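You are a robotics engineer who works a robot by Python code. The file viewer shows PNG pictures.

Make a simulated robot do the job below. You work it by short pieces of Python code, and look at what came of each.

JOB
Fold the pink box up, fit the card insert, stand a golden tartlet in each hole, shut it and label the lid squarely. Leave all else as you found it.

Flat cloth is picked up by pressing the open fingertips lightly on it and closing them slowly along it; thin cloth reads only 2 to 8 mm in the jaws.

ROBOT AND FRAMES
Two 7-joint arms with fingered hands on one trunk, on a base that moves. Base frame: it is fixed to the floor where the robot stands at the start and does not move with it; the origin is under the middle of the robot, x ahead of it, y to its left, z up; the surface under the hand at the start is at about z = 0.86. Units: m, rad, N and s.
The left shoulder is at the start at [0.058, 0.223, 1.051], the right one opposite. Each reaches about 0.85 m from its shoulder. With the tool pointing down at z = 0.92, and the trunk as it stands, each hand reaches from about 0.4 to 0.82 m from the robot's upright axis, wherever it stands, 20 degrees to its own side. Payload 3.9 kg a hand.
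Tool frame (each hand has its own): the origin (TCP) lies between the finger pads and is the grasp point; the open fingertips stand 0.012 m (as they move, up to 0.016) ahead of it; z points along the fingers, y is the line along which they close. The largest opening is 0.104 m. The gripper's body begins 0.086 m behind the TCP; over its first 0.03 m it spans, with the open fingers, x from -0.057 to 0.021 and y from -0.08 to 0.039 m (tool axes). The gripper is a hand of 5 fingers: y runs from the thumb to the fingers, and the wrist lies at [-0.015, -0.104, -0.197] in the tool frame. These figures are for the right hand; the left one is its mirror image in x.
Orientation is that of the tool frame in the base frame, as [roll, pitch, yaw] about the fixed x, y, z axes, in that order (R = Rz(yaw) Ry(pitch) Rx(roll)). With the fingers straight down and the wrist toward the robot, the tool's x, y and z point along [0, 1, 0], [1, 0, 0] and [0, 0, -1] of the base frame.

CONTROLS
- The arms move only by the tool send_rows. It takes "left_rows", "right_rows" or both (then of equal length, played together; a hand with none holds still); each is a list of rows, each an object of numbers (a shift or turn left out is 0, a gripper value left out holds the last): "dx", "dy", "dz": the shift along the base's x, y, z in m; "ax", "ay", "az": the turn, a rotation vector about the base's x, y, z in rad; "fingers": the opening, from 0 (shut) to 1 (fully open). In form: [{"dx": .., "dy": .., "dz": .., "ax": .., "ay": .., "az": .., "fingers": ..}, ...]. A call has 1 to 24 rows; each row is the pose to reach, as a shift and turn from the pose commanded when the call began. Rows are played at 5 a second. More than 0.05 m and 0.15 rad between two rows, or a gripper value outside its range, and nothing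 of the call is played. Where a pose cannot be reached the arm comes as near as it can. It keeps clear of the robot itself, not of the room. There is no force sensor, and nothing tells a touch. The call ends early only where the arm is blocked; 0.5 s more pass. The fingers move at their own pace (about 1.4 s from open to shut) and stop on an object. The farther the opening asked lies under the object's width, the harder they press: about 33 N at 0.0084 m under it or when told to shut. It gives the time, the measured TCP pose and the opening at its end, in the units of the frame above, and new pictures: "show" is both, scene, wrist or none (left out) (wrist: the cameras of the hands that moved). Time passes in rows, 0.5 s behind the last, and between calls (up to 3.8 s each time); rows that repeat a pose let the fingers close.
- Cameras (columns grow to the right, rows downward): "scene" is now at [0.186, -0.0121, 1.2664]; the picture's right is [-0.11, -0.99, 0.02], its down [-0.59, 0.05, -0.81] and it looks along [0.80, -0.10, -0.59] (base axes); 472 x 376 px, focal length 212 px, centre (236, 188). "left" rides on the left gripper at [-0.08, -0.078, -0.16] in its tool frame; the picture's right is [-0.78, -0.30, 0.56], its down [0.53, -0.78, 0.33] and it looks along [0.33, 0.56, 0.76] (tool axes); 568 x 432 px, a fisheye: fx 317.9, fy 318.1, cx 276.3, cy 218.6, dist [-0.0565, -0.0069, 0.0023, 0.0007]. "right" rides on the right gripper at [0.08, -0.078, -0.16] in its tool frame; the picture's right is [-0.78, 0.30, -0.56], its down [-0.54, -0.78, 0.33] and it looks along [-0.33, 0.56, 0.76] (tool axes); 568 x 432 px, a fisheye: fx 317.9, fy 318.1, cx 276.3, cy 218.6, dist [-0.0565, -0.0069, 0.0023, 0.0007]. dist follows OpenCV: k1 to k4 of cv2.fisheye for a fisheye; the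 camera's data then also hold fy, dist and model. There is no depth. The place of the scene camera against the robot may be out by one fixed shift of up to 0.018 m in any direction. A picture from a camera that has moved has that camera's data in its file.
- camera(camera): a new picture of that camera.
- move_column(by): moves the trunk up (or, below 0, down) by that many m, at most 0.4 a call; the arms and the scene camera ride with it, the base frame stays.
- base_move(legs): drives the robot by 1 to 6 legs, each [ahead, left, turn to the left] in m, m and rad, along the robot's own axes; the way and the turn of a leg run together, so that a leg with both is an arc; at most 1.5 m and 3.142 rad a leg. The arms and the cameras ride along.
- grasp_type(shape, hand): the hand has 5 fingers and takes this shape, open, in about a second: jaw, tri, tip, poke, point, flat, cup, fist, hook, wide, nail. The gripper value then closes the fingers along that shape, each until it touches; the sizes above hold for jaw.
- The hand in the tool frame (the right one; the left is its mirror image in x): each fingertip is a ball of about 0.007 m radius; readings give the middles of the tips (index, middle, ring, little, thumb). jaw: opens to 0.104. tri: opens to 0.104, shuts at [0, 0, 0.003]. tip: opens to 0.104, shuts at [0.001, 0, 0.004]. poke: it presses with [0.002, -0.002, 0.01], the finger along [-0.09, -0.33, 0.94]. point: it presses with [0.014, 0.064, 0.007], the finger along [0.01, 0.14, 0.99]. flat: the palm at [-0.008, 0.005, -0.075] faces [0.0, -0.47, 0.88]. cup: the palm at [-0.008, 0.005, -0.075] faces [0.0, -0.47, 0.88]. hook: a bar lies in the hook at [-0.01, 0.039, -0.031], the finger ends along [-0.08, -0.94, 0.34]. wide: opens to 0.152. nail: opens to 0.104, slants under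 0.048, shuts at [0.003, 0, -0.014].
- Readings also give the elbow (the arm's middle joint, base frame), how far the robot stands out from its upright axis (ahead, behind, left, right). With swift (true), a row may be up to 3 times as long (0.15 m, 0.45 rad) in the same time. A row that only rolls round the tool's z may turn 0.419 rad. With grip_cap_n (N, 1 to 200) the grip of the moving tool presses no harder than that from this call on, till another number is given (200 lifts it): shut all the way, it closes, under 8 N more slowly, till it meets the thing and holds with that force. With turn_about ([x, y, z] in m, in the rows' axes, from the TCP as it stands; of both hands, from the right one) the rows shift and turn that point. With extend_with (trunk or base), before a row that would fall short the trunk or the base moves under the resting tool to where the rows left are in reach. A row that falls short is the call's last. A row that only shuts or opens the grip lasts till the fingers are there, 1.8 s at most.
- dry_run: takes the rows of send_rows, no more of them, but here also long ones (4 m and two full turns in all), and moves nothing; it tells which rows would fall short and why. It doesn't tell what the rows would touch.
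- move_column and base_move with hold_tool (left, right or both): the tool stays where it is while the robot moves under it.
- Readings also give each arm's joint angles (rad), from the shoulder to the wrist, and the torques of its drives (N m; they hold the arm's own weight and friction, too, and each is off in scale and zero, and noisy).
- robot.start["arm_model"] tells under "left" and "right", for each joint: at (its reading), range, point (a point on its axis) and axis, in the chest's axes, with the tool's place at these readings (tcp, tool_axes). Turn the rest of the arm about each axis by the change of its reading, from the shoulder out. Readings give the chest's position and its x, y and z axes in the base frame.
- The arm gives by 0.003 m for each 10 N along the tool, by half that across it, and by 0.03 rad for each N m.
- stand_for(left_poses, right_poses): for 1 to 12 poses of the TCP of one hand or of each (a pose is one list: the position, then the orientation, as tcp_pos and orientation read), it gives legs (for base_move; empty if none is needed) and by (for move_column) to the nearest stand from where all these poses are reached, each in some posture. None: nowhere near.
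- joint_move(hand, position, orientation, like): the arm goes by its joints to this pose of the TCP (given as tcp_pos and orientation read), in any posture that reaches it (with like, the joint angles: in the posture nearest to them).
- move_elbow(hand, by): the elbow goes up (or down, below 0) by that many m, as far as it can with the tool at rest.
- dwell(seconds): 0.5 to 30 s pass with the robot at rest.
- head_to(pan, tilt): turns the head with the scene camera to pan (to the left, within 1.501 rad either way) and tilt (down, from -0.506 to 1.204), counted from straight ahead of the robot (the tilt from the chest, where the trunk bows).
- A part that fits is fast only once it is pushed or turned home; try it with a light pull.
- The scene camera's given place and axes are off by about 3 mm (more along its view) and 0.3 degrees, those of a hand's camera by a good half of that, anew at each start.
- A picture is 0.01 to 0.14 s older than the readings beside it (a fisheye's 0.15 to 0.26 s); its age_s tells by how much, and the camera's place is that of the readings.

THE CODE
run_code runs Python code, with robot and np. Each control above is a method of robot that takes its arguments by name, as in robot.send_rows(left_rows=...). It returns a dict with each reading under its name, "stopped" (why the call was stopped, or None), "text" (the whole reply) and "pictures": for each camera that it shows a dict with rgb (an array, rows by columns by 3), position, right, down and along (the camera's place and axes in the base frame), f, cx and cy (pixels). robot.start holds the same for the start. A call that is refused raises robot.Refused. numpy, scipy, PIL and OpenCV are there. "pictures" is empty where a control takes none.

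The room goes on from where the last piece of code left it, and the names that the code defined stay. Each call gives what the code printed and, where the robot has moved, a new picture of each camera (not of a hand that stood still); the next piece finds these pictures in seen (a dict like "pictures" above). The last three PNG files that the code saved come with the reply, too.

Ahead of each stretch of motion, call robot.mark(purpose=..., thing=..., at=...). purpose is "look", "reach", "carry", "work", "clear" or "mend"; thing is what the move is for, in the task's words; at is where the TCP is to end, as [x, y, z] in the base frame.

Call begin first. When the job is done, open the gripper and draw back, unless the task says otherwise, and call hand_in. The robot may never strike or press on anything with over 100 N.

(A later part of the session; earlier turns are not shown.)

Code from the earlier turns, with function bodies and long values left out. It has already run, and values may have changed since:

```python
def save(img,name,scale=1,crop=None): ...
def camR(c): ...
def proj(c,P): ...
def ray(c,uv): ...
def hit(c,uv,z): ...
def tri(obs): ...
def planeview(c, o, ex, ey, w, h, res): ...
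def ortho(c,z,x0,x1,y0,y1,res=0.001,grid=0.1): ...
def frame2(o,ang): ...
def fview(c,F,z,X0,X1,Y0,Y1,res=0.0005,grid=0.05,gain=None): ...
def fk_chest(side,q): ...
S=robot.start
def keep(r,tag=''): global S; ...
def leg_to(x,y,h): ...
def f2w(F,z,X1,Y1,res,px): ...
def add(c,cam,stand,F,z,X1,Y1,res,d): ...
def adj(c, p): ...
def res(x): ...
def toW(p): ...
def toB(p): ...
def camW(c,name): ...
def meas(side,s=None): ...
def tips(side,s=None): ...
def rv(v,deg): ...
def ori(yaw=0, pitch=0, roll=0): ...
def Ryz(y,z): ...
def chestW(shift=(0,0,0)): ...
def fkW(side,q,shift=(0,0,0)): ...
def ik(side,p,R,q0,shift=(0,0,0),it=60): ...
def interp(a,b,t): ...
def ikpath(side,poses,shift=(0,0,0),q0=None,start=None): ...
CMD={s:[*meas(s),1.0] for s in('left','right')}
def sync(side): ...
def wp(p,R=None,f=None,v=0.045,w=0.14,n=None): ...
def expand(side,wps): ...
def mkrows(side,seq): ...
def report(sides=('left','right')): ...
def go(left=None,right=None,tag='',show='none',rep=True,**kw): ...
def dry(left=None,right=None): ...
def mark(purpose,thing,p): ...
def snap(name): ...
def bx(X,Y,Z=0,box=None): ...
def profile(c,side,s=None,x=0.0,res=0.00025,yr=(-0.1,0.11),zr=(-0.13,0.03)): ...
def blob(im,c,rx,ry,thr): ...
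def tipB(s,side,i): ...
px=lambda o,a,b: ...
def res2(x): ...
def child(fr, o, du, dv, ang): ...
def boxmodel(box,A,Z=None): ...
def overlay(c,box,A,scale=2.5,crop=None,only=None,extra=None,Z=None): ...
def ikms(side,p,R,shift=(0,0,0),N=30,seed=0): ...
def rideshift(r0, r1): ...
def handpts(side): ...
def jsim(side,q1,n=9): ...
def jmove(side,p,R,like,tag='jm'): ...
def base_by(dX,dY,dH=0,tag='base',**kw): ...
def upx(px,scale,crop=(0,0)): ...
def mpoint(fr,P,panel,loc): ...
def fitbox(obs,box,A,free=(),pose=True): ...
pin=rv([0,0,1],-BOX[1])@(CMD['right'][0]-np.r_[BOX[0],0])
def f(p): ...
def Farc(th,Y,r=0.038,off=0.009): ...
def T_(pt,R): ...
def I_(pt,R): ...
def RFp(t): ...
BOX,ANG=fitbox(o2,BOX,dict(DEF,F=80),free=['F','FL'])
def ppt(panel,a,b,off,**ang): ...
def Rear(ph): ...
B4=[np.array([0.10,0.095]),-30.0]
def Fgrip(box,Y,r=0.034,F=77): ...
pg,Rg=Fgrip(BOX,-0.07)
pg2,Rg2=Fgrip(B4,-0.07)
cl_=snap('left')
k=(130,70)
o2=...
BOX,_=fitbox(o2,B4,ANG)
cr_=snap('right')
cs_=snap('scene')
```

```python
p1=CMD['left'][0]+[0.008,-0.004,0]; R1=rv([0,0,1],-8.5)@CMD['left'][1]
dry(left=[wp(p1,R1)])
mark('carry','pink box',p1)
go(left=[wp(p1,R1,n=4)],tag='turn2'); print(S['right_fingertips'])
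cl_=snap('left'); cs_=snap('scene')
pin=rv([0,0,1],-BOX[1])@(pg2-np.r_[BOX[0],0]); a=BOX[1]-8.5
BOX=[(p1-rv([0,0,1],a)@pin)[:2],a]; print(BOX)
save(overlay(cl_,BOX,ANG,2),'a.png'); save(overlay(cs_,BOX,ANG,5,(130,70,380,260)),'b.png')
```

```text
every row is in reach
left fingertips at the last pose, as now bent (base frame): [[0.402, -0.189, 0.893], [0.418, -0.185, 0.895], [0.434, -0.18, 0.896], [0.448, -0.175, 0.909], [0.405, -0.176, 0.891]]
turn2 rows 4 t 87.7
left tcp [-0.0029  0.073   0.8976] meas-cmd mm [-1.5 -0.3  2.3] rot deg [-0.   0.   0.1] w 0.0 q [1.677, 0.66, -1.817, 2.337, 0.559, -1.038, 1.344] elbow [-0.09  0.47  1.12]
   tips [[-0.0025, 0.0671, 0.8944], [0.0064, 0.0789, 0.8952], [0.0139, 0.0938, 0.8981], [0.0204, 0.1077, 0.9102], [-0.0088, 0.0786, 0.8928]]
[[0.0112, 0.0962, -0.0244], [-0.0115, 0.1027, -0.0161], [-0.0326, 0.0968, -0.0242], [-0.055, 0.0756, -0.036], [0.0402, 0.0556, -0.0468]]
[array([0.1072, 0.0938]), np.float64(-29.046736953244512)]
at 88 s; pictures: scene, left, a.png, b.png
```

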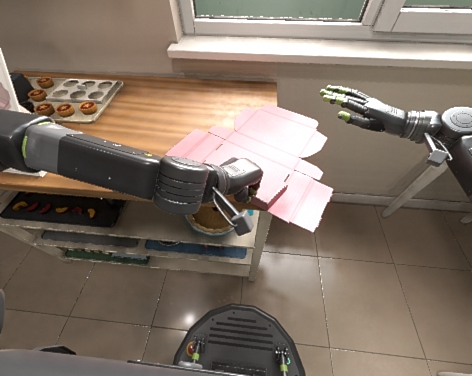

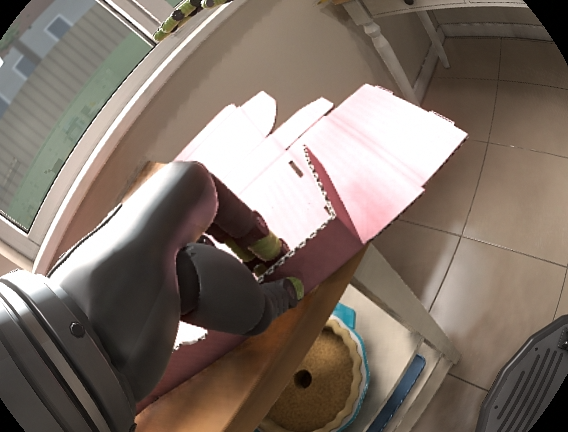

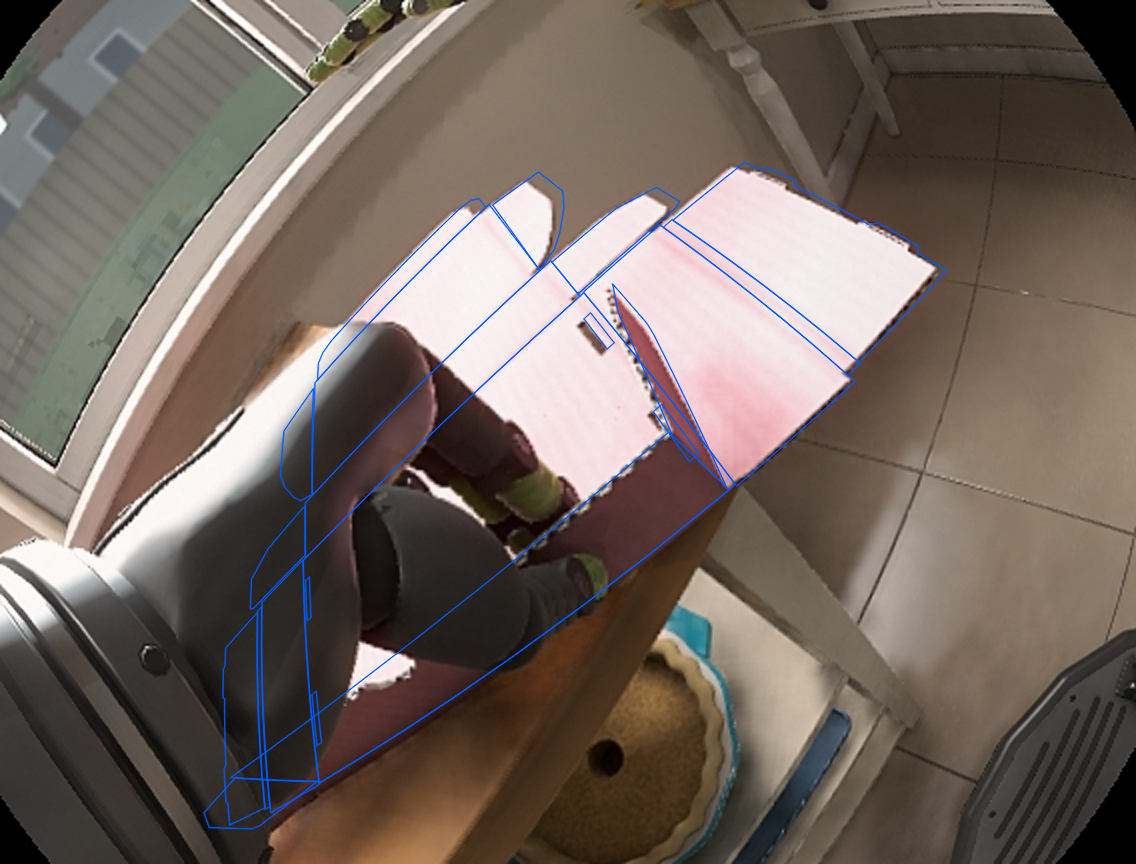

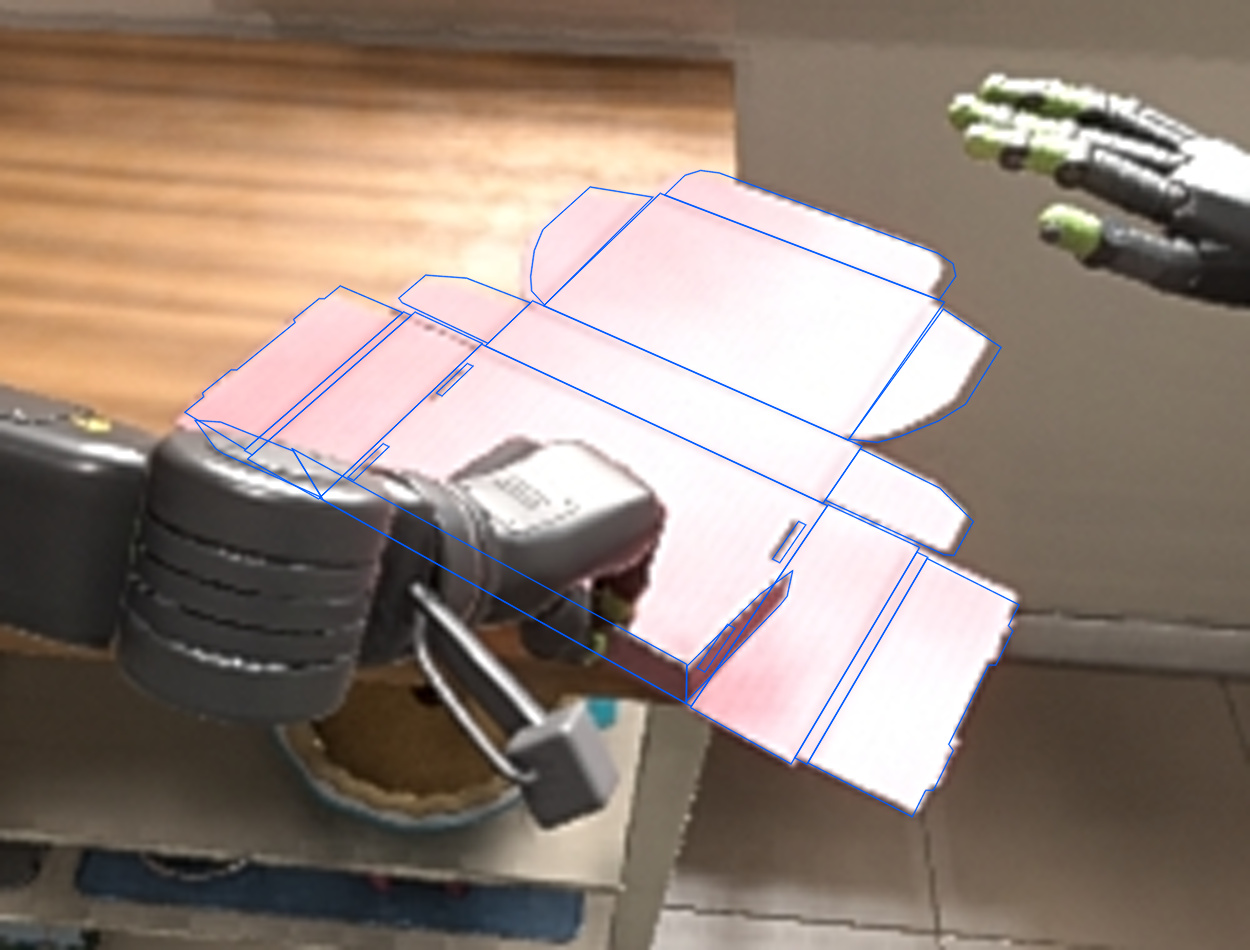

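```python
BOX=[np.array([0.106,0.097]),-28.3]
Rh=ori(BOX[1]-2,12,-3); ph=bx(-0.03,-0.082,0.009)-Rh@np.array([-0.0055,0.048,0.004])
MID=np.array([-0.0115,0.1027,-0.0161]); fT=np.array([0,0.88,0.47]); nT=np.array([0,-0.47,0.88]); fT/=np.linalg.norm(fT); nT/=np.linalg.norm(nT)
def Rflat(f,n):
    f=np.array(f,float); f/=np.linalg.norm(f); n=np.array(n,float); n-=f*(n@f); n/=np.linalg.norm(n)
    return np.array([f,n,np.cross(f,n)]).T@np.array([fT,nT,np.cross(fT,nT)])
def Bpose(th,r=0.04,Y=-0.088,off=0.009,slant=14,lag=0):
    fr=boxmodel(BOX,{**ANG,'B':th})[1]['B']; pt=fr[0]+r*fr[1]+Y*fr[2]-off*fr[3]
    n=boxmodel(BOX,{**ANG,'B':th-lag})[1]['B'][3]; s=np.radians(slant)
    R=Rflat(fr[2]*np.cos(s)+n*np.sin(s),n); return pt-R@MID,R
p0,R0=Bpose(0,off=0.03,slant=8); pA,RA=Bpose(0,r=0.065,Y=-0.235,off=0.03,slant=5)
Rm=Bpose(90,slant=5)[1]; pm=bx(0.13,-0.25,0.06)-Rm@MID
# check in the model
q=ikpath('right',[(pm,Rm),(pA,RA),(p0,R0)]+[Bpose(t) for t in (0,45,90,120,150)])
dry(right=[wp(pm,Rm),wp(pA,RA),wp(p0,R0)]+[wp(*Bpose(t)) for t in (0,45,90,120,150)])
for t in (0,30,60,90,150):
    p,R=Bpose(t); print(t,(p+np.array(S['right_fingertips'])@R.T).round(3).tolist())
pc=CMD['left'][0]
wl=[wp(pc,f=0.35,n=3),wp(ph+[0,0,0.02],Rh,0.8,n=4),wp(ph+[0,0,0.002],v=0.009),wp(ph-[0,0,0.014],v=0.004)]
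mark('reach','pink box',ph)
go(left=wl,tag='Lhold3',grip_cap_n=60)
print(S['left_joint torques'],S['left_fingertips'])
cl_=snap('left'); save(overlay(cl_,BOX,ANG,2),'a.png')
```

```text
right err 0.000 margin 0.31 q [ 0.61  0.91 -0.45  1.14  2.55 -1.69 -0.07] elbow [-0.25 -0.41  0.95] wrist [ 0.05 -0.46  0.92]
right err 0.000 margin 0.18 q [ 0.32  0.45  0.11  0.98  2.54 -1.57  1.28] elbow [-0.28 -0.3   0.84] wrist [-0.01 -0.41  0.75]
right err 0.000 margin 0.34 q [ 0.41  0.21 -0.01  1.    2.43 -1.39  1.16] elbow [-0.24 -0.22  0.82] wrist [ 0.04 -0.26  0.73]
right err 0.000 margin 0.38 q [ 0.43  0.17  0.02  0.96  2.48 -1.45  1.13] elbow [-0.24 -0.21  0.82] wrist [ 0.05 -0.25  0.73]
right err 0.000 margin 0.26 q [ 0.72  0.36 -0.34  0.73  2.5  -1.75  0.47] elbow [-0.17 -0.27  0.88] wrist [ 0.12 -0.29  0.79]
right err 0.000 margin 0.26 q [ 0.79  0.55 -0.54  1.06  2.31 -1.63 -0.01] elbow [-0.17 -0.32  0.92] wrist [ 0.14 -0.3   0.9 ]
right err 0.000 margin 0.39 q [ 0.75  0.67 -0.55  1.39  2.07 -1.45 -0.21] elbow [-0.19 -0.35  0.92] wrist [ 0.1  -0.28  0.96]
right err 0.000 margin 0.58 q [ 0.68  0.78 -0.56  1.72  1.77 -1.23 -0.35] elbow [-0.22 -0.38  0.93] wrist [ 0.05 -0.25  1.  ]
every row is in reach
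right fingertips at the last pose, as now bent (base frame): [[0.419, -0.301, 0.908], [0.433, -0.314, 0.891], [0.432, -0.337, 0.885], [0.417, -0.366, 0.88], [0.371, -0.297, 0.933]]
0 [[0.184, -0.055, 0.847], [0.168, -0.037, 0.853], [0.146, -0.033, 0.847], [0.115, -0.043, 0.841], [0.189, -0.108, 0.835]]
30 [[0.184, -0.054, 0.88], [0.168, -0.036, 0.874], [0.151, -0.036, 0.858], [0.125, -0.049, 0.842], [0.19, -0.108, 0.884]]
60 [[0.169, -0.046, 0.909], [0.158, -0.031, 0.892], [0.15, -0.035, 0.871], [0.133, -0.053, 0.848], [0.169, -0.097, 0.928]]
90 [[0.143, -0.032, 0.925], [0.141, -0.022, 0.902], [0.143, -0.032, 0.881], [0.137, -0.055, 0.859], [0.132, -0.077, 0.954]]
150 [[0.088, -0.003, 0.907], [0.107, -0.003, 0.89], [0.122, -0.02, 0.885], [0.131, -0.052, 0.879], [0.05, -0.033, 0.932]]
Lhold3 rows 13 t 92.5
left tcp [0.002  0.0681 0.8608] meas-cmd mm [-0.1  0.5 10.9] rot deg [-0.7 -2.5  0. ] w 0.0852 q [1.525, 0.604, -1.831, 2.299, 0.358, -1.154, 1.511] elbow [-0.09  0.46  1.08]
   tips [[0.0411, 0.0383, 0.8696], [0.0497, 0.0534, 0.8712], [0.0573, 0.0674, 0.8721], [0.0625, 0.0827, 0.8859], [-0.0389, 0.0915, 0.8456]]
[5.41, 2.04, -1.03, -0.89, 1.64, -0.39, 0.02] [[-0.0063, 0.0494, 0.004], [0.011, 0.0498, 0.0017], [0.0269, 0.0496, 0.0], [0.0421, 0.0501, -0.0148], [0.0001, -0.0494, 0.0029]]
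at 92 s; pictures: scene, left, a.png
```

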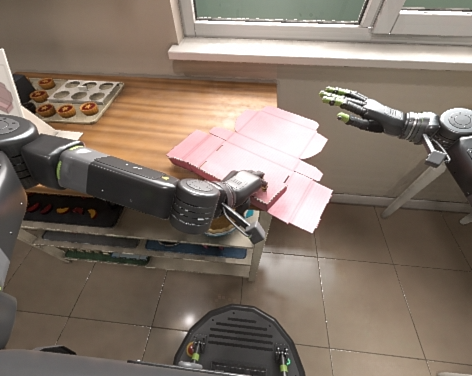

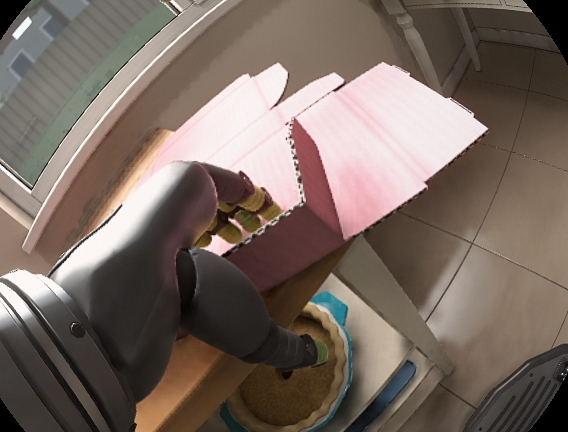

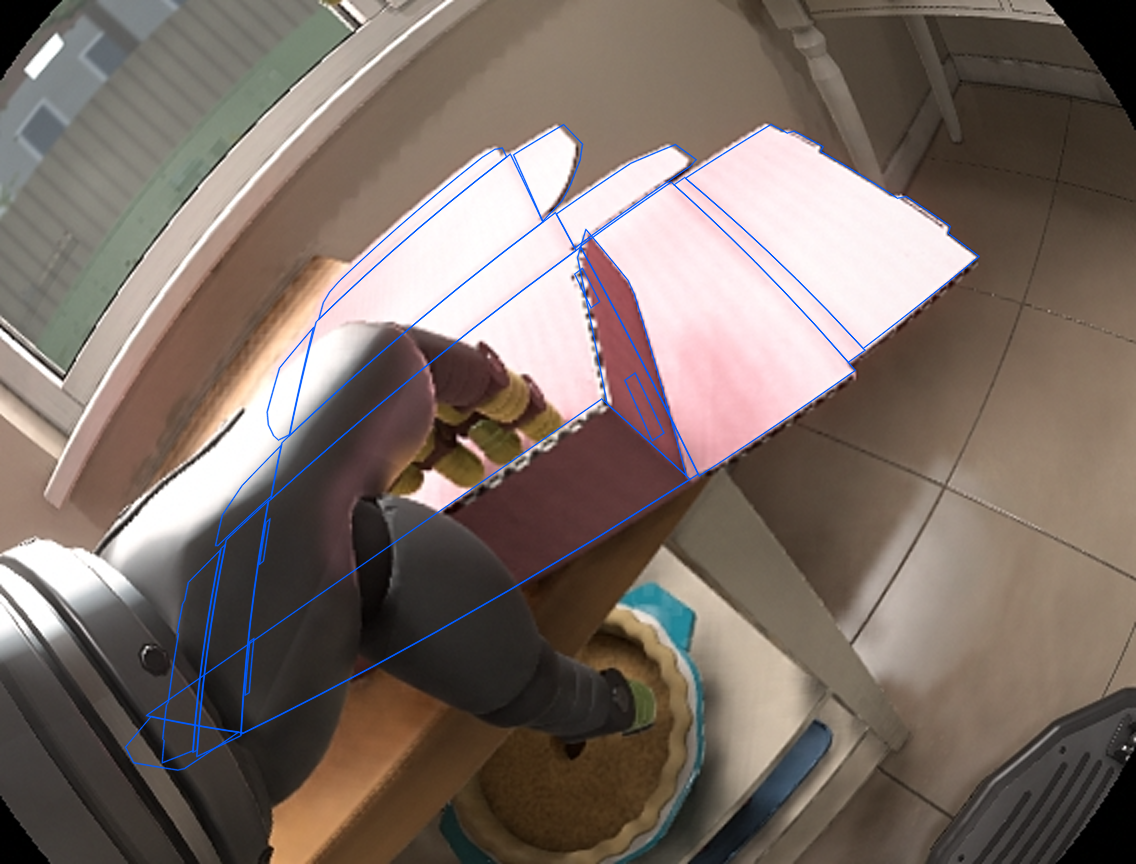

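```python
def Bp(t,**k): return Bpose(t,**{'slant':9,**k})
p0,R0=Bp(0,off=0.028)
mark('reach','back wall of the pink box',p0)
go(right=[wp(pm,Rm),wp(pA,RA),wp(p0,R0,v=0.04)],left=[wp(CMD['left'][0]-[0,0,0.004],n=3)],tag='Bpre')
mark('work','back wall of the pink box',Bp(150)[0])
go(right=[wp(*Bp(0),n=2)]+[wp(*Bp(t)) for t in np.arange(7.5,106,7.5)],tag='Bup1')
print(S['right_fingertips'],S['right_joint torques'])
cl_=snap('left'); cs_=snap('scene'); ANG['B']=90
save(overlay(cl_,BOX,ANG,2),'a.png'); save(overlay(cs_,BOX,ANG,4,(130,0,400,250)),'b.png')
```

```text
Bpre rows 28 t 99.8
left tcp [0.0025 0.0696 0.8613] meas-cmd mm [ 0.5  2.  15.4] rot deg [-1.1 -3.4  0. ] w 0.0858 q [1.517, 0.602, -1.831, 2.302, 0.333, -1.159, 1.517] elbow [-0.09  0.46  1.08]
   tips [[0.0415, 0.0399, 0.8709], [0.0508, 0.0544, 0.8708], [0.0576, 0.069, 0.8735], [0.0626, 0.0844, 0.8873], [-0.0381, 0.0929, 0.8453]]
right tcp [ 0.132  -0.121   0.8823] meas-cmd mm [-2.9  1.8 -0.7] rot deg [ 0.3 -0.3 -0.1] w 0.0962 q [0.414, 0.19, 0.01, 0.969, 2.433, -1.421, 1.143] elbow [-0.24 -0.22  0.82]
   tips [[0.1815, -0.053, 0.8284], [0.1664, -0.0336, 0.8327], [0.1433, -0.0317, 0.8283], [0.1122, -0.042, 0.8239], [0.1854, -0.107, 0.8202]]
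Bup1 rows 16 t 103.5
right tcp [ 0.0468 -0.0718  0.9039] meas-cmd mm [2.8 2.  2.3] rot deg [-0.   0.  -0.2] w 0.0962 q [0.613, 0.408, -0.129, 1.316, 1.878, -1.669, 0.016] elbow [-0.2  -0.28  0.87]
   tips [[0.1288, -0.0229, 0.9297], [0.1398, -0.0147, 0.9074], [0.1404, -0.0275, 0.8865], [0.1377, -0.0532, 0.866], [0.1093, -0.0624, 0.9591]]
[[0.0123, 0.0951, -0.024], [-0.0107, 0.1068, -0.0197], [-0.0326, 0.0968, -0.0242], [-0.055, 0.0756, -0.036], [0.0403, 0.0566, -0.0471]] [14.57, 4.05, 2.85, 5.3, 1.67, -0.59, -0.34]
at 103 s; pictures: scene, right, a.png, b.png
```

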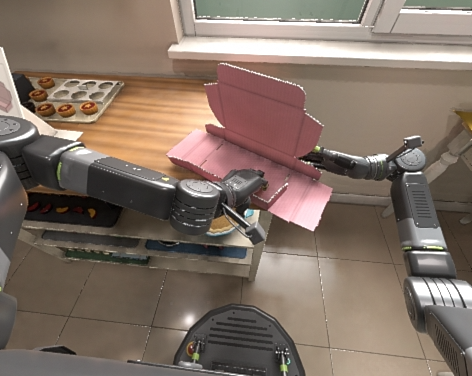

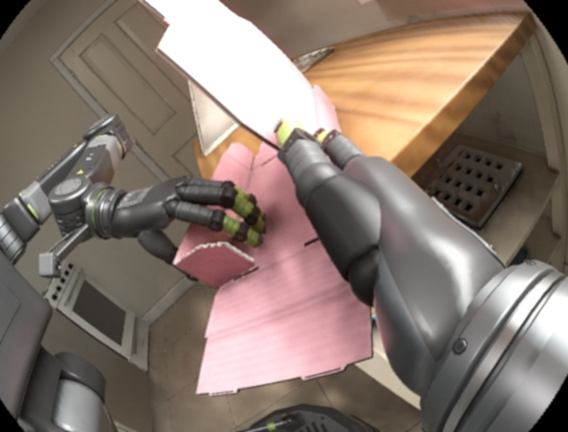

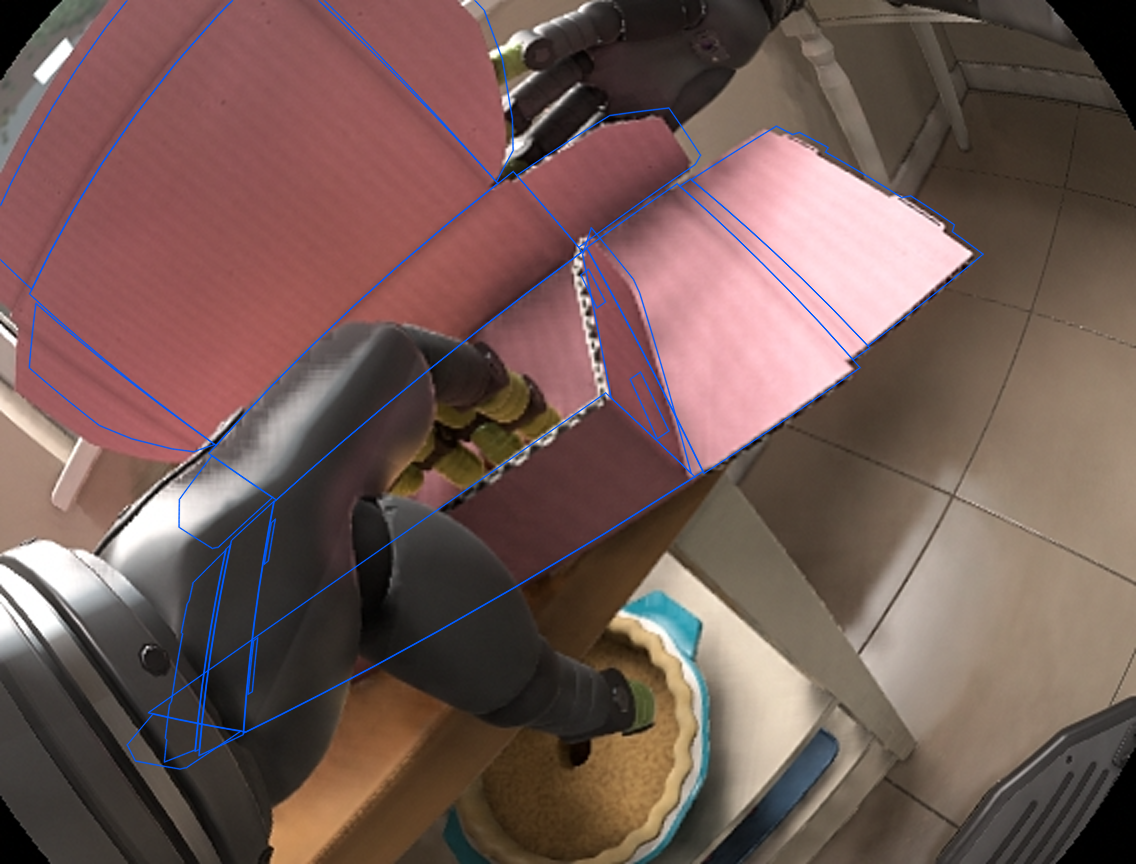

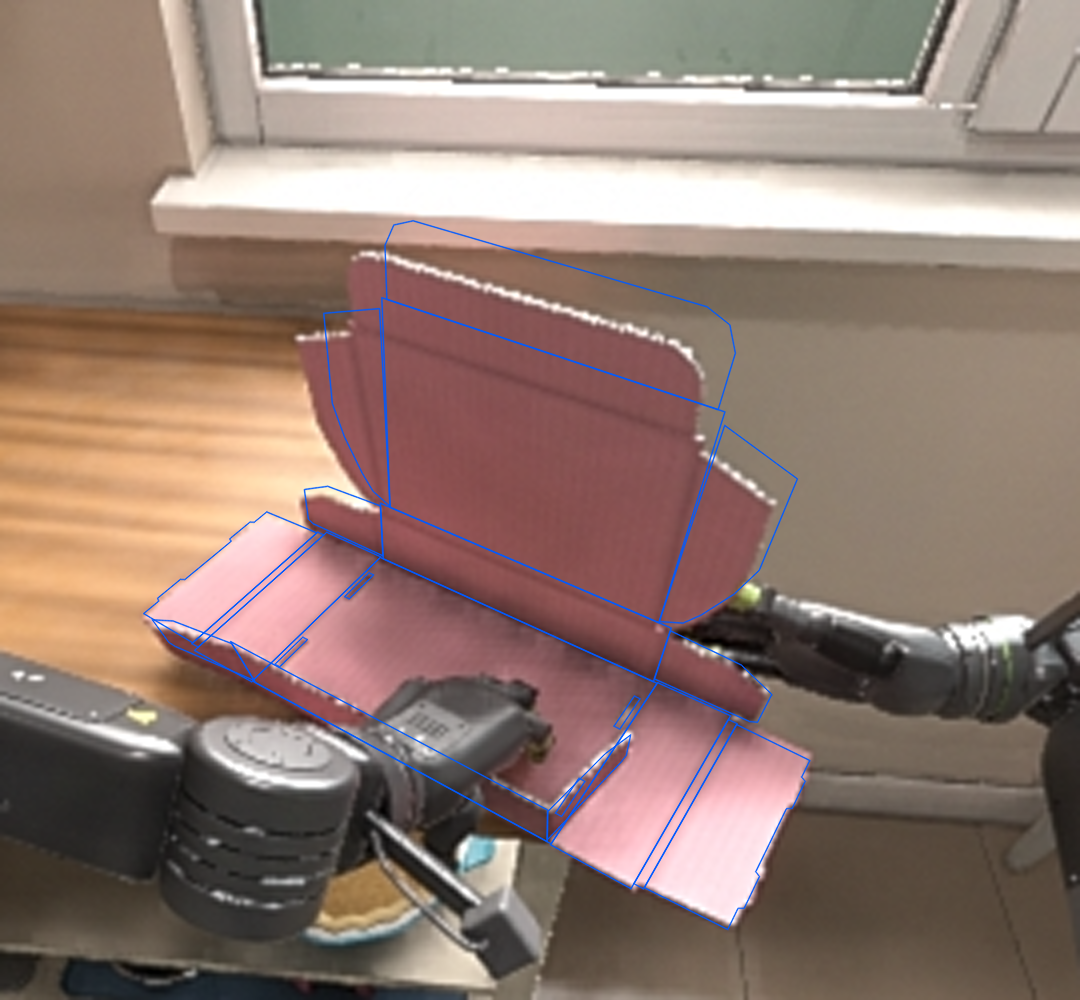

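```python
go(right=[wp(*Bp(t,lag=l,slant=11)) for t,l in((110,10),(117,17),(125,21),(133,22),(141,23),(149,24),(157,25),(163,26))],tag='Bup2')
print(S['right_fingertips'],S['right_joint torques']); report(['left'])
cl_=snap('left'); cs_=snap('scene'); cr_=snap('right'); ANG['B']=140
save(overlay(cl_,BOX,ANG,2),'a.png'); save(overlay(cs_,BOX,ANG,4,(130,0,400,250)),'b.png'); save(overlay(cr_,BOX,ANG,2),'c.png')
```

```text
Bup2 rows 8 t 105.5
right tcp [ 0.0268 -0.0654  0.862 ] meas-cmd mm [ 4.1 -1.2  5. ] rot deg [ 0.9 -1.2 -0.1] w 0.0 q [0.501, 0.471, -0.154, 1.634, 1.632, -1.545, -0.283] elbow [-0.23 -0.3   0.86]
   tips [[0.0896, -0.0037, 0.9109], [0.1116, -0.0014, 0.8961], [0.1199, -0.0184, 0.881], [0.1254, -0.0488, 0.8683], [0.0555, -0.0371, 0.9357]]
[[0.0125, 0.0968, -0.0247], [-0.0112, 0.1088, -0.0222], [-0.0326, 0.0977, -0.025], [-0.055, 0.0756, -0.036], [0.0403, 0.0566, -0.0471]] [10.17, 4.39, 1.66, 3.27, 0.53, -1.08, -0.14]
left tcp [0.0044 0.0666 0.8607] meas-cmd mm [ 2.3 -1.  14.8] rot deg [-0.9 -3.6  0.2] w 0.0855 q [1.52, 0.602, -1.829, 2.299, 0.335, -1.157, 1.515] elbow [-0.09  0.46  1.08]
   tips [[0.0434, 0.0369, 0.8703], [0.0515, 0.0523, 0.8691], [0.0594, 0.0661, 0.873], [0.0643, 0.0814, 0.8869], [-0.0363, 0.0899, 0.8447]]
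at 106 s; pictures: scene, right, a.png, b.png, c.png
```

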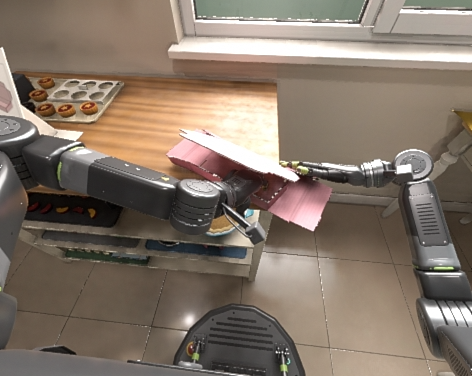

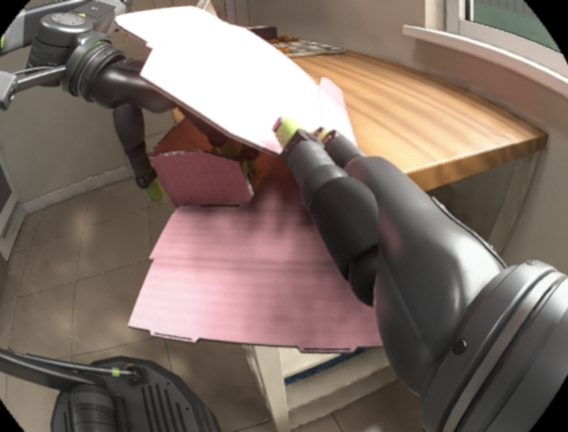

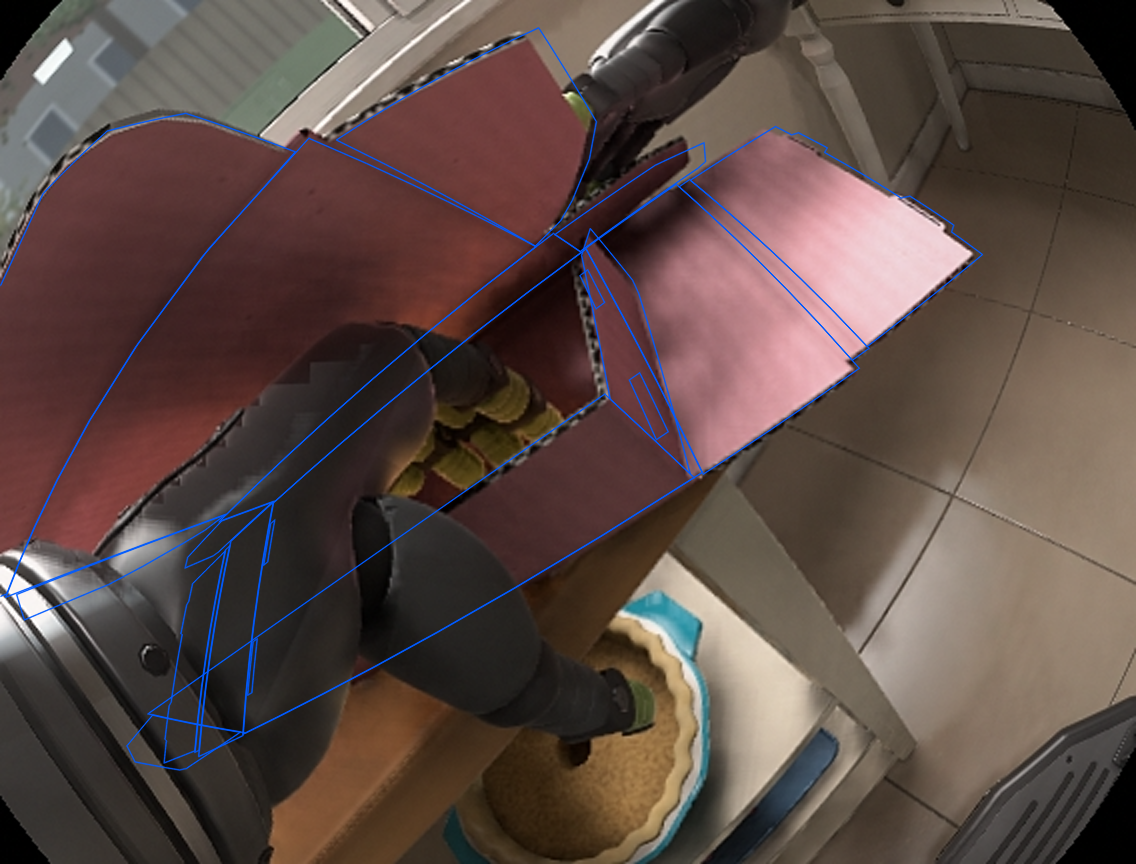

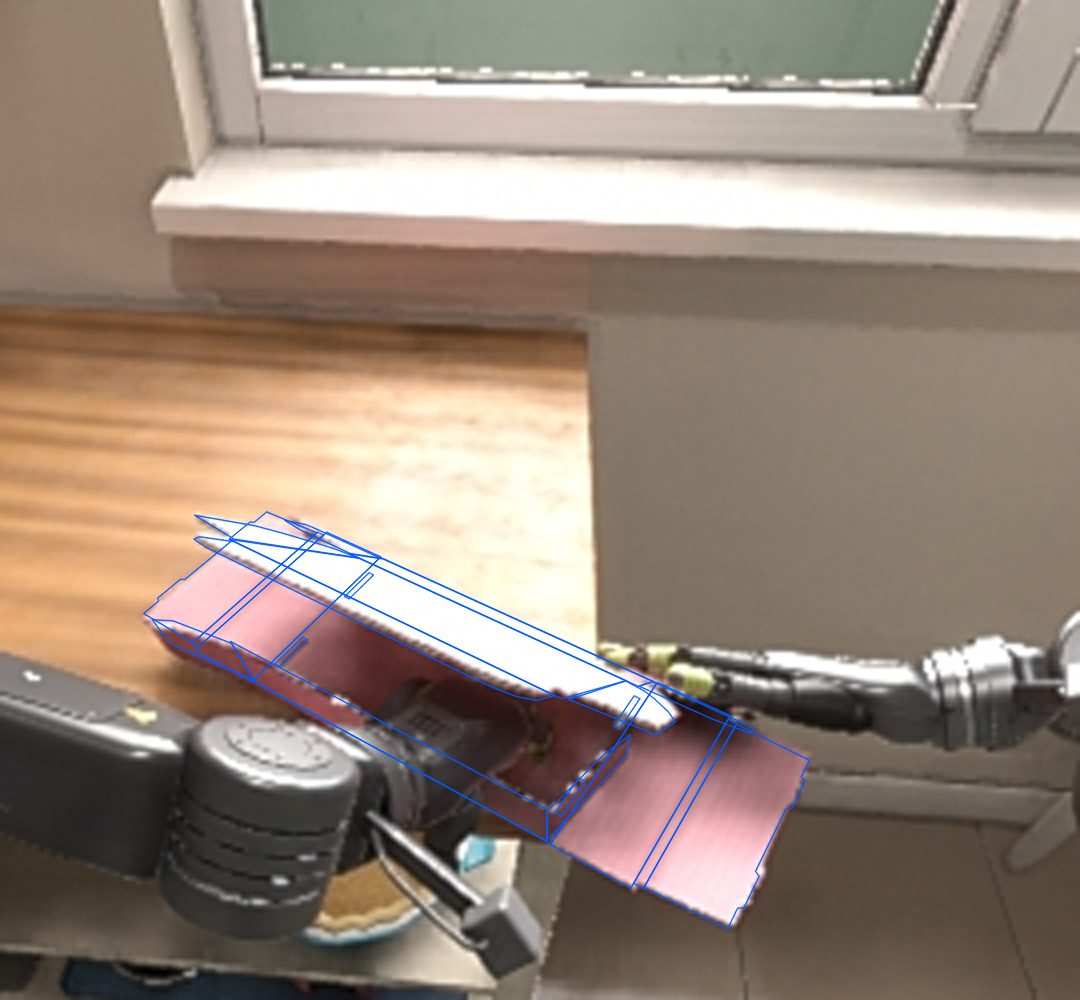

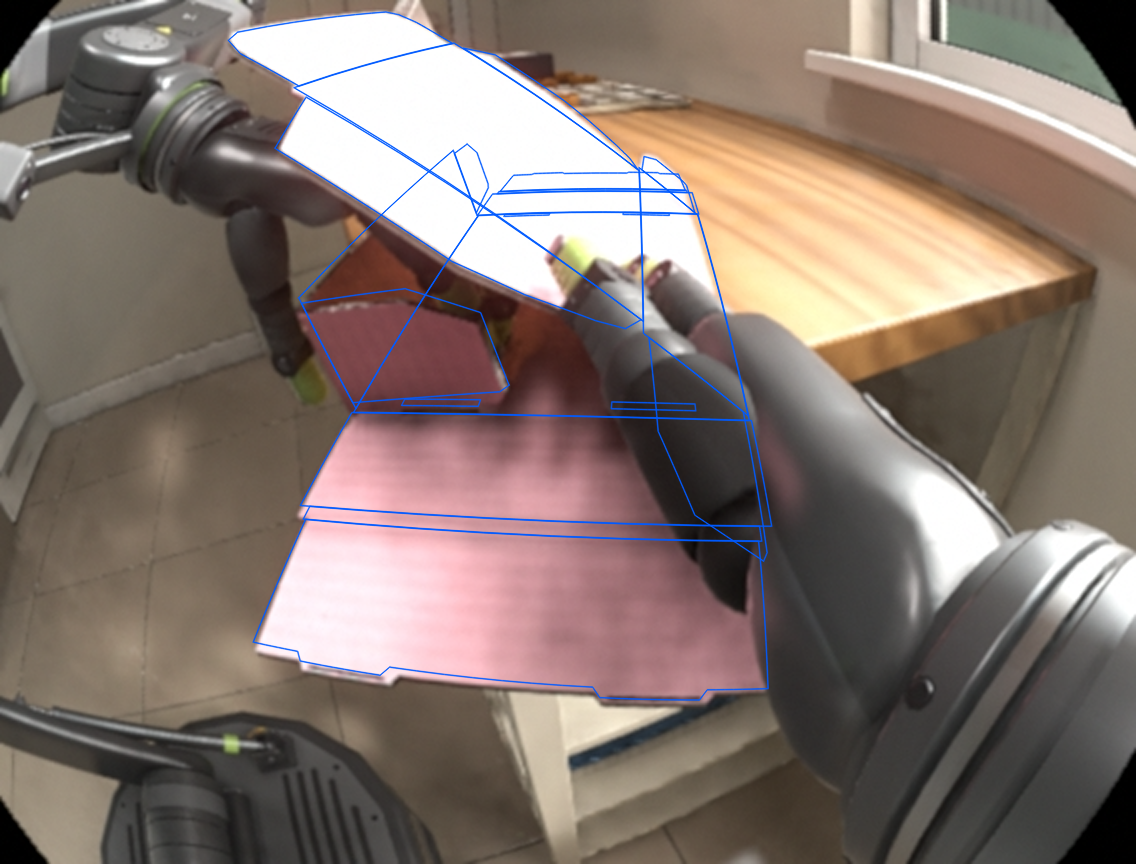

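```python
w=[wp(*Bp(170,lag=30,slant=12),n=2)]+[wp(*Bp(t,lag=l,slant=11)) for t,l in((160,26),(148,22),(136,18),(124,14),(112,10),(100,6),(88,2))]
w+=[wp(*Bp(78,off=0.02,lag=-4)),wp(*Bp(80,r=0.07,Y=-0.24,off=0.035,lag=-6))]
go(right=w,tag='Bback')
cl_=snap('left'); cs_=snap('scene'); ANG['B']=76
save(overlay(cl_,BOX,ANG,2),'a.png'); save(overlay(cs_,BOX,ANG,4,(130,0,400,250)),'b.png')
pc=meas('left')[0]; HY=-80
pL=bx(-0.012,0.052,0); pL[2]=0.874; RL=ori(HY+BOX[1])
mark('reach','pink box',pL)
up=pc+[0,0,0.075]
w=[wp(pc+[0,0,0.008],n=2),wp(up,ori(BOX[1]-8,8),0.75,v=0.03),wp(pL+[0,0,0.068],RL,0.75),wp(pL+[0,0,0.004],v=0.03),wp(pL-[0,0,0.012],rv(bx(1,0.2,0)-bx(0,0,0),1.5)@RL,v=0.005)]
dry(left=w)
go(left=w,tag='Lhold4')
print(S['left_joint torques'])
cl2=snap('left'); save(overlay(cl2,BOX,ANG,2),'c.png')
```

```text
Bback rows 14 t 109.0
right tcp [ 0.0185 -0.2309  0.9424] meas-cmd mm [2.1 0.7 2.5] rot deg [ 0.2 -0.1  0.3] w 0.096 q [0.63, 0.677, -0.105, 1.04, 2.265, -1.92, 0.138] elbow [-0.22 -0.36  0.91]
   tips [[0.1065, -0.1843, 0.9512], [0.1038, -0.1715, 0.9291], [0.104, -0.1815, 0.9072], [0.0949, -0.2038, 0.8836], [0.0943, -0.2283, 0.9783]]
every row is in reach
left fingertips at the last pose, as now bent (base frame): [[0.501, -0.23, 0.858], [0.509, -0.245, 0.858], [0.517, -0.259, 0.862], [0.523, -0.273, 0.877], [0.591, -0.188, 0.861]]
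Lhold4 rows 22 t 113.9
left tcp [0.1202 0.15   0.8741] meas-cmd mm [ 0.1  1.6 12.1] rot deg [-1.7 -0.2  0.2] w 0.0757 q [1.569, 0.515, -1.602, 1.248, 2.143, -1.237, -1.288] elbow [-0.07  0.43  1.1 ]
   tips [[0.1008, 0.1088, 0.8706], [0.1158, 0.1051, 0.8718], [0.1319, 0.0967, 0.8743], [0.1445, 0.0906, 0.8884], [0.1347, 0.1944, 0.8708]]
[7.97, 0.42, 0.18, 0.78, -1.59, 0.31, -0.16]
at 114 s; pictures: scene, right, left, a.png, b.png, c.png
```

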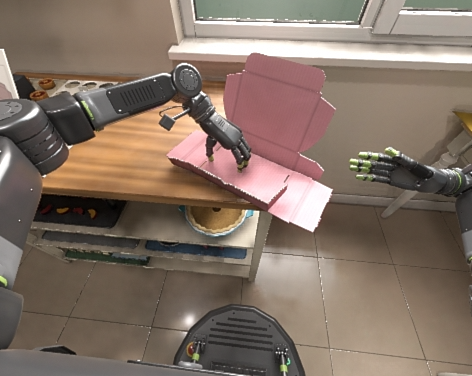

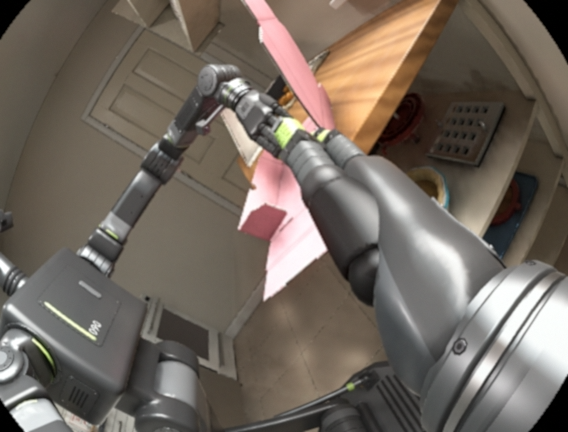

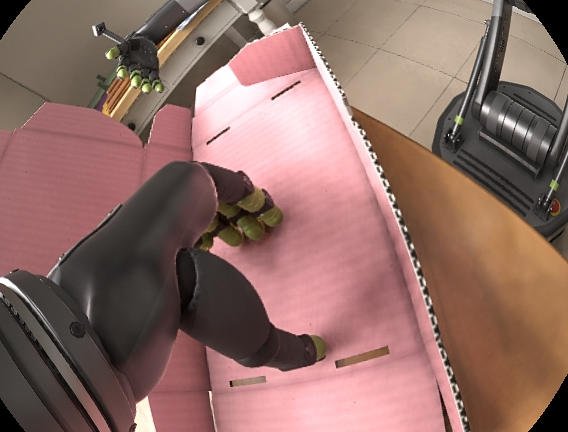

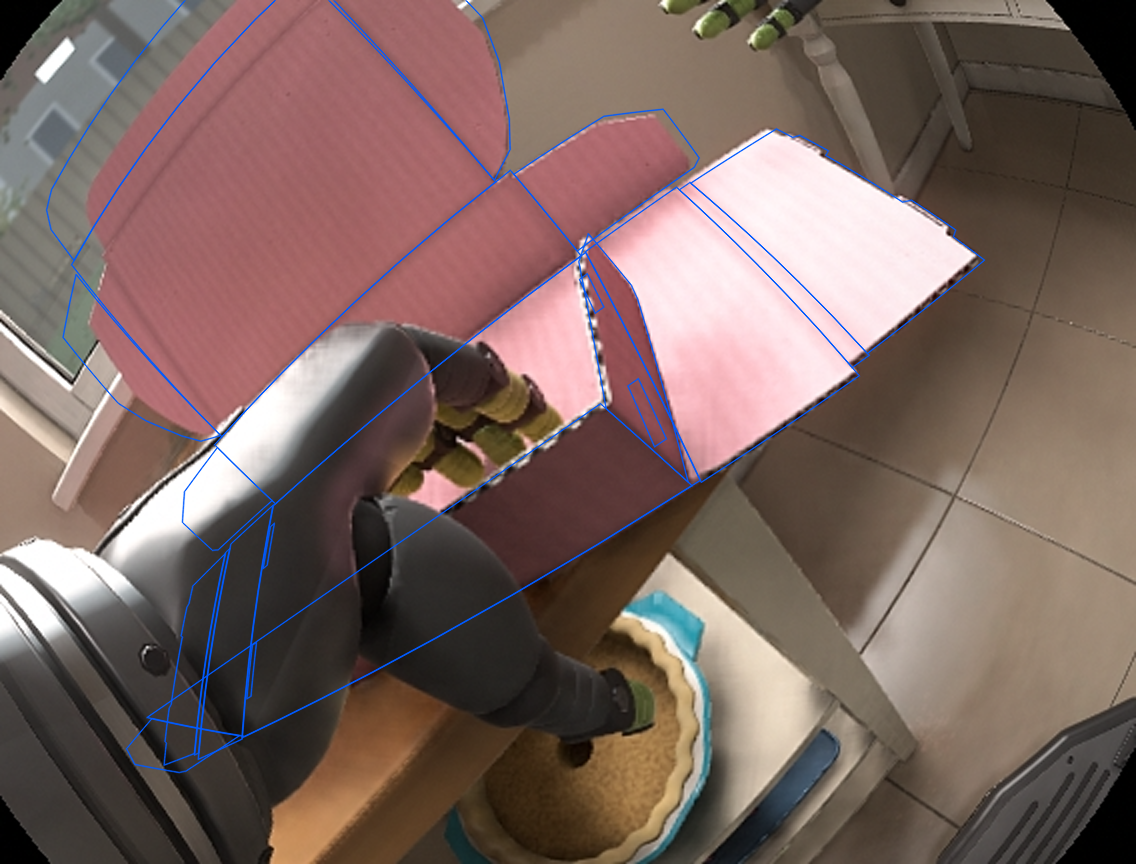

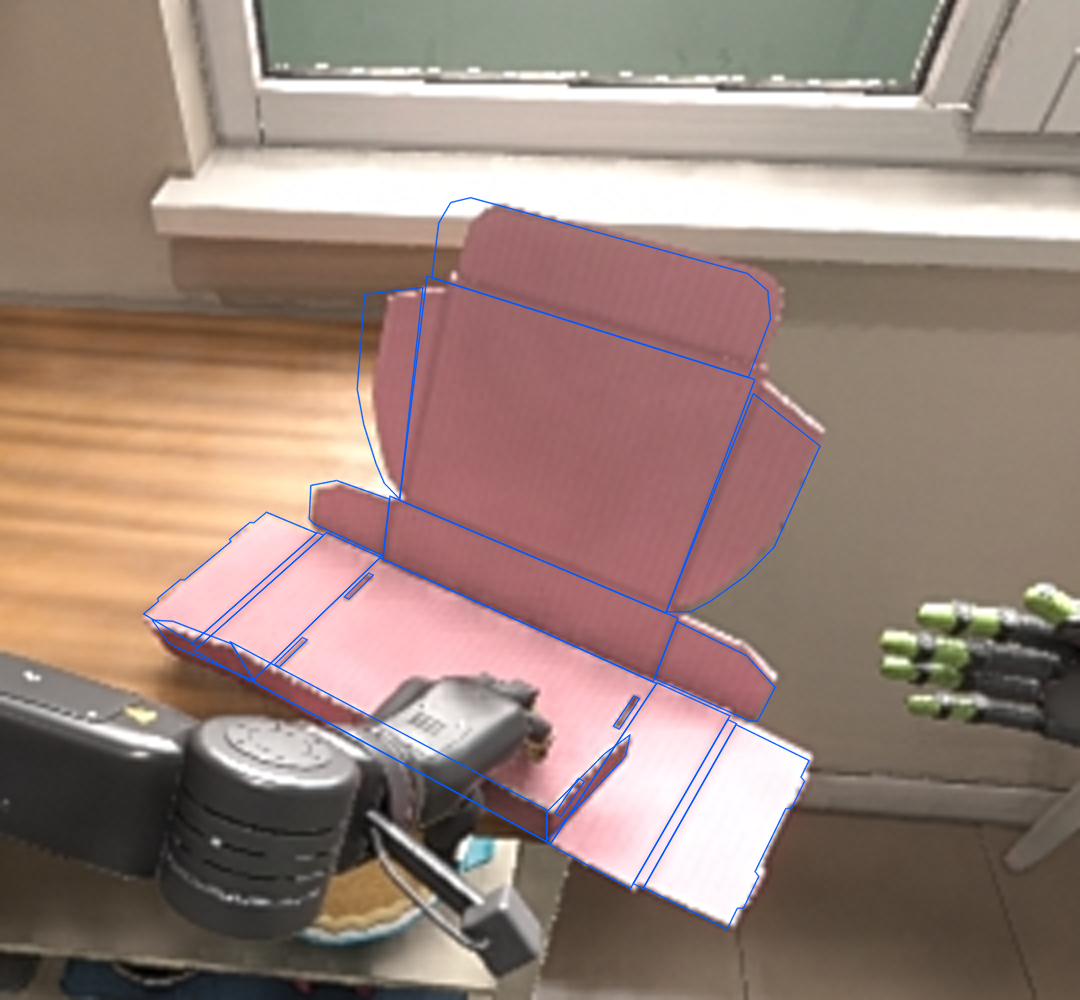

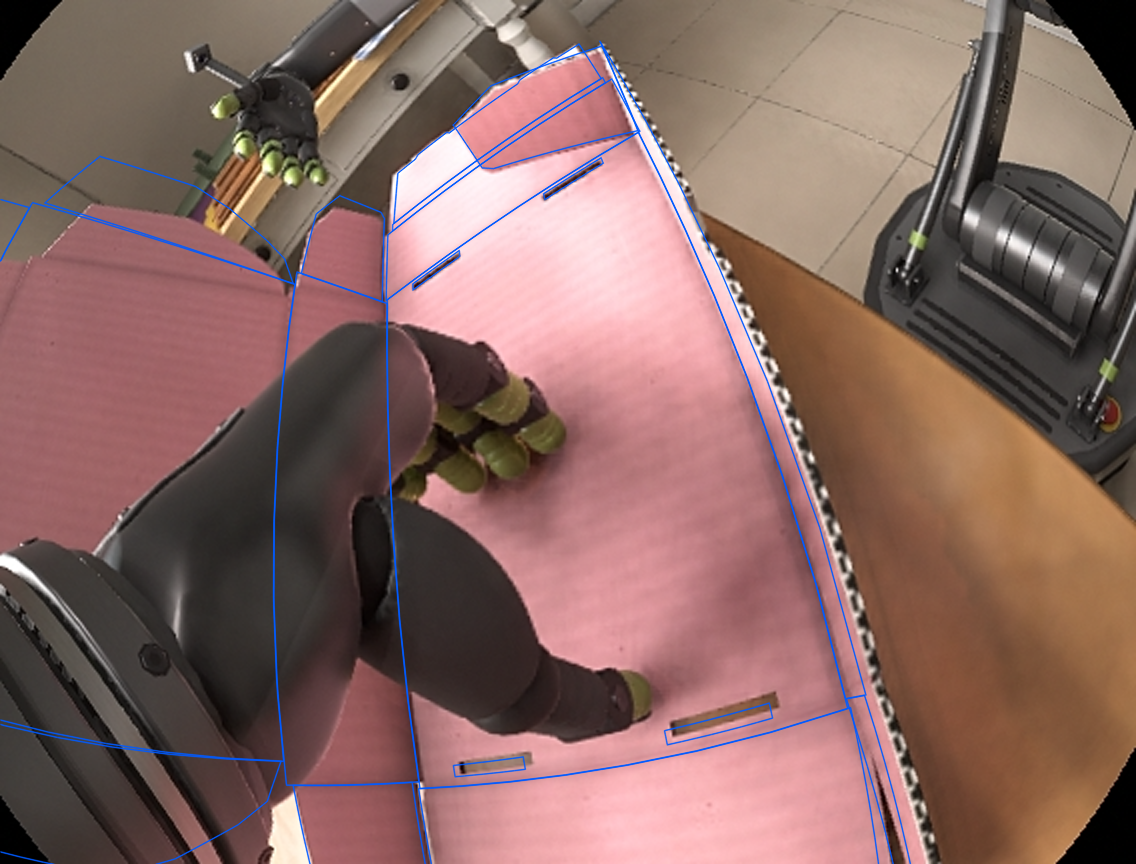

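```python
k=(130,0)
o2=[(cl2,'slot2',None,upx((725,714),2)),(cl2,'slot0',None,upx((495,764),2)),(cl2,'slot3',None,upx((573,180),2)),(cl2,'slot1',None,upx((436,271),2)),(cl2,'F',1,upx((604,46),2)),(cl2,'B',1,upx((296,283),2)),(cl2,'DR',5,upx((92,205),2)),(cs_,'DR',5,upx((824,430),4,k)),(cs_,'DL',5,upx((388,296),4,k)),(cs_,'BR',3,upx((777,676),4,k)),(cs_,'BL',3,upx((311,484),4,k)),(cl_,'BR',3,upx((657,115),2))]
BOX,ANG=fitbox(o2,BOX,ANG,free=['F','B','L','BR'])
def Rear(ph): return ori(BOX[1]+np.interp(ph,[0,45,90,155],[100,90,72,28]),np.interp(ph,[0,90,155],[42,36,26]))
w=[wp(I_(ppt('BR',0.058,0.027,0.01,BR=ph),Rear(ph)),Rear(ph)) for ph in list(np.arange(0,151,12.5))+[160]]
pre=wp(I_(ppt('BR',0.064,0.03,0.03,BR=0),Rear(0)),Rear(0),0.0)
pre0=wp(I_(ppt('BR',0.11,0.04,0.035,BR=0),Rear(0)),Rear(0),0.0)
dry(right=[pre0,pre,w[0],w[7],w[-1]])
mark('reach','back right ear of the pink box',pre['p'])
keep(robot.grasp_type(shape='jaw',hand='right'),'jaw'); CMD['right'][2]=1.0
go(right=[pre0,pre],tag='earBRpre')
mark('work','back right ear of the pink box',w[-1]['p'])
go(right=w,tag='earBR')
c1=snap('left'); save(overlay(c1,BOX,dict(ANG,BR=150),2),'a.png')
```

```text
fit [array([0.1039, 0.0969]), np.float64(-27.545125038400634)] {'F': 74.9, 'B': 66.7, 'L': -1.8, 'BR': -9.8} res [1.5 0.6 2.2 1.1 4.6 2.2 0.3 1.6 0.6 0.4 0.5 0.6]
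every row is in reach
right fingertips at the last pose, as now bent (base frame): [[0.511, -0.361, 0.964], [0.504, -0.384, 0.959], [0.482, -0.394, 0.964], [0.448, -0.394, 0.965], [0.498, -0.309, 0.967]]
earBRpre rows 14 t 118.9
right tcp [ 0.1274 -0.1279  0.8769] meas-cmd mm [-0.5 -0.6  0.7] rot deg [ 0.1 -0.   0.3] w 0.0 q [0.56, 0.464, -0.014, 1.407, 1.751, -1.415, -1.201] elbow [-0.21 -0.3   0.88]
   tips [[0.1231, -0.1212, 0.8769], [0.1379, -0.1275, 0.8766], [0.1541, -0.1327, 0.8799], [0.1685, -0.1442, 0.8896], [0.1277, -0.1281, 0.8753]]
earBR rows 18 t 123.5
right tcp [0.1204 0.0033 0.901 ] meas-cmd mm [-0.  -0.4  1.9] rot deg [0.2 0.1 0.3] w 0.0 q [0.56, 0.18, -0.66, 2.105, -0.234, -1.497, 0.653] elbow [-0.2  -0.2   0.84]
   tips [[0.1252, 0.0094, 0.8996], [0.1238, -0.0066, 0.8997], [0.1248, -0.0237, 0.9029], [0.1212, -0.0408, 0.914], [0.12, 0.0027, 0.8989]]
at 124 s; pictures: scene, right, a.png
```

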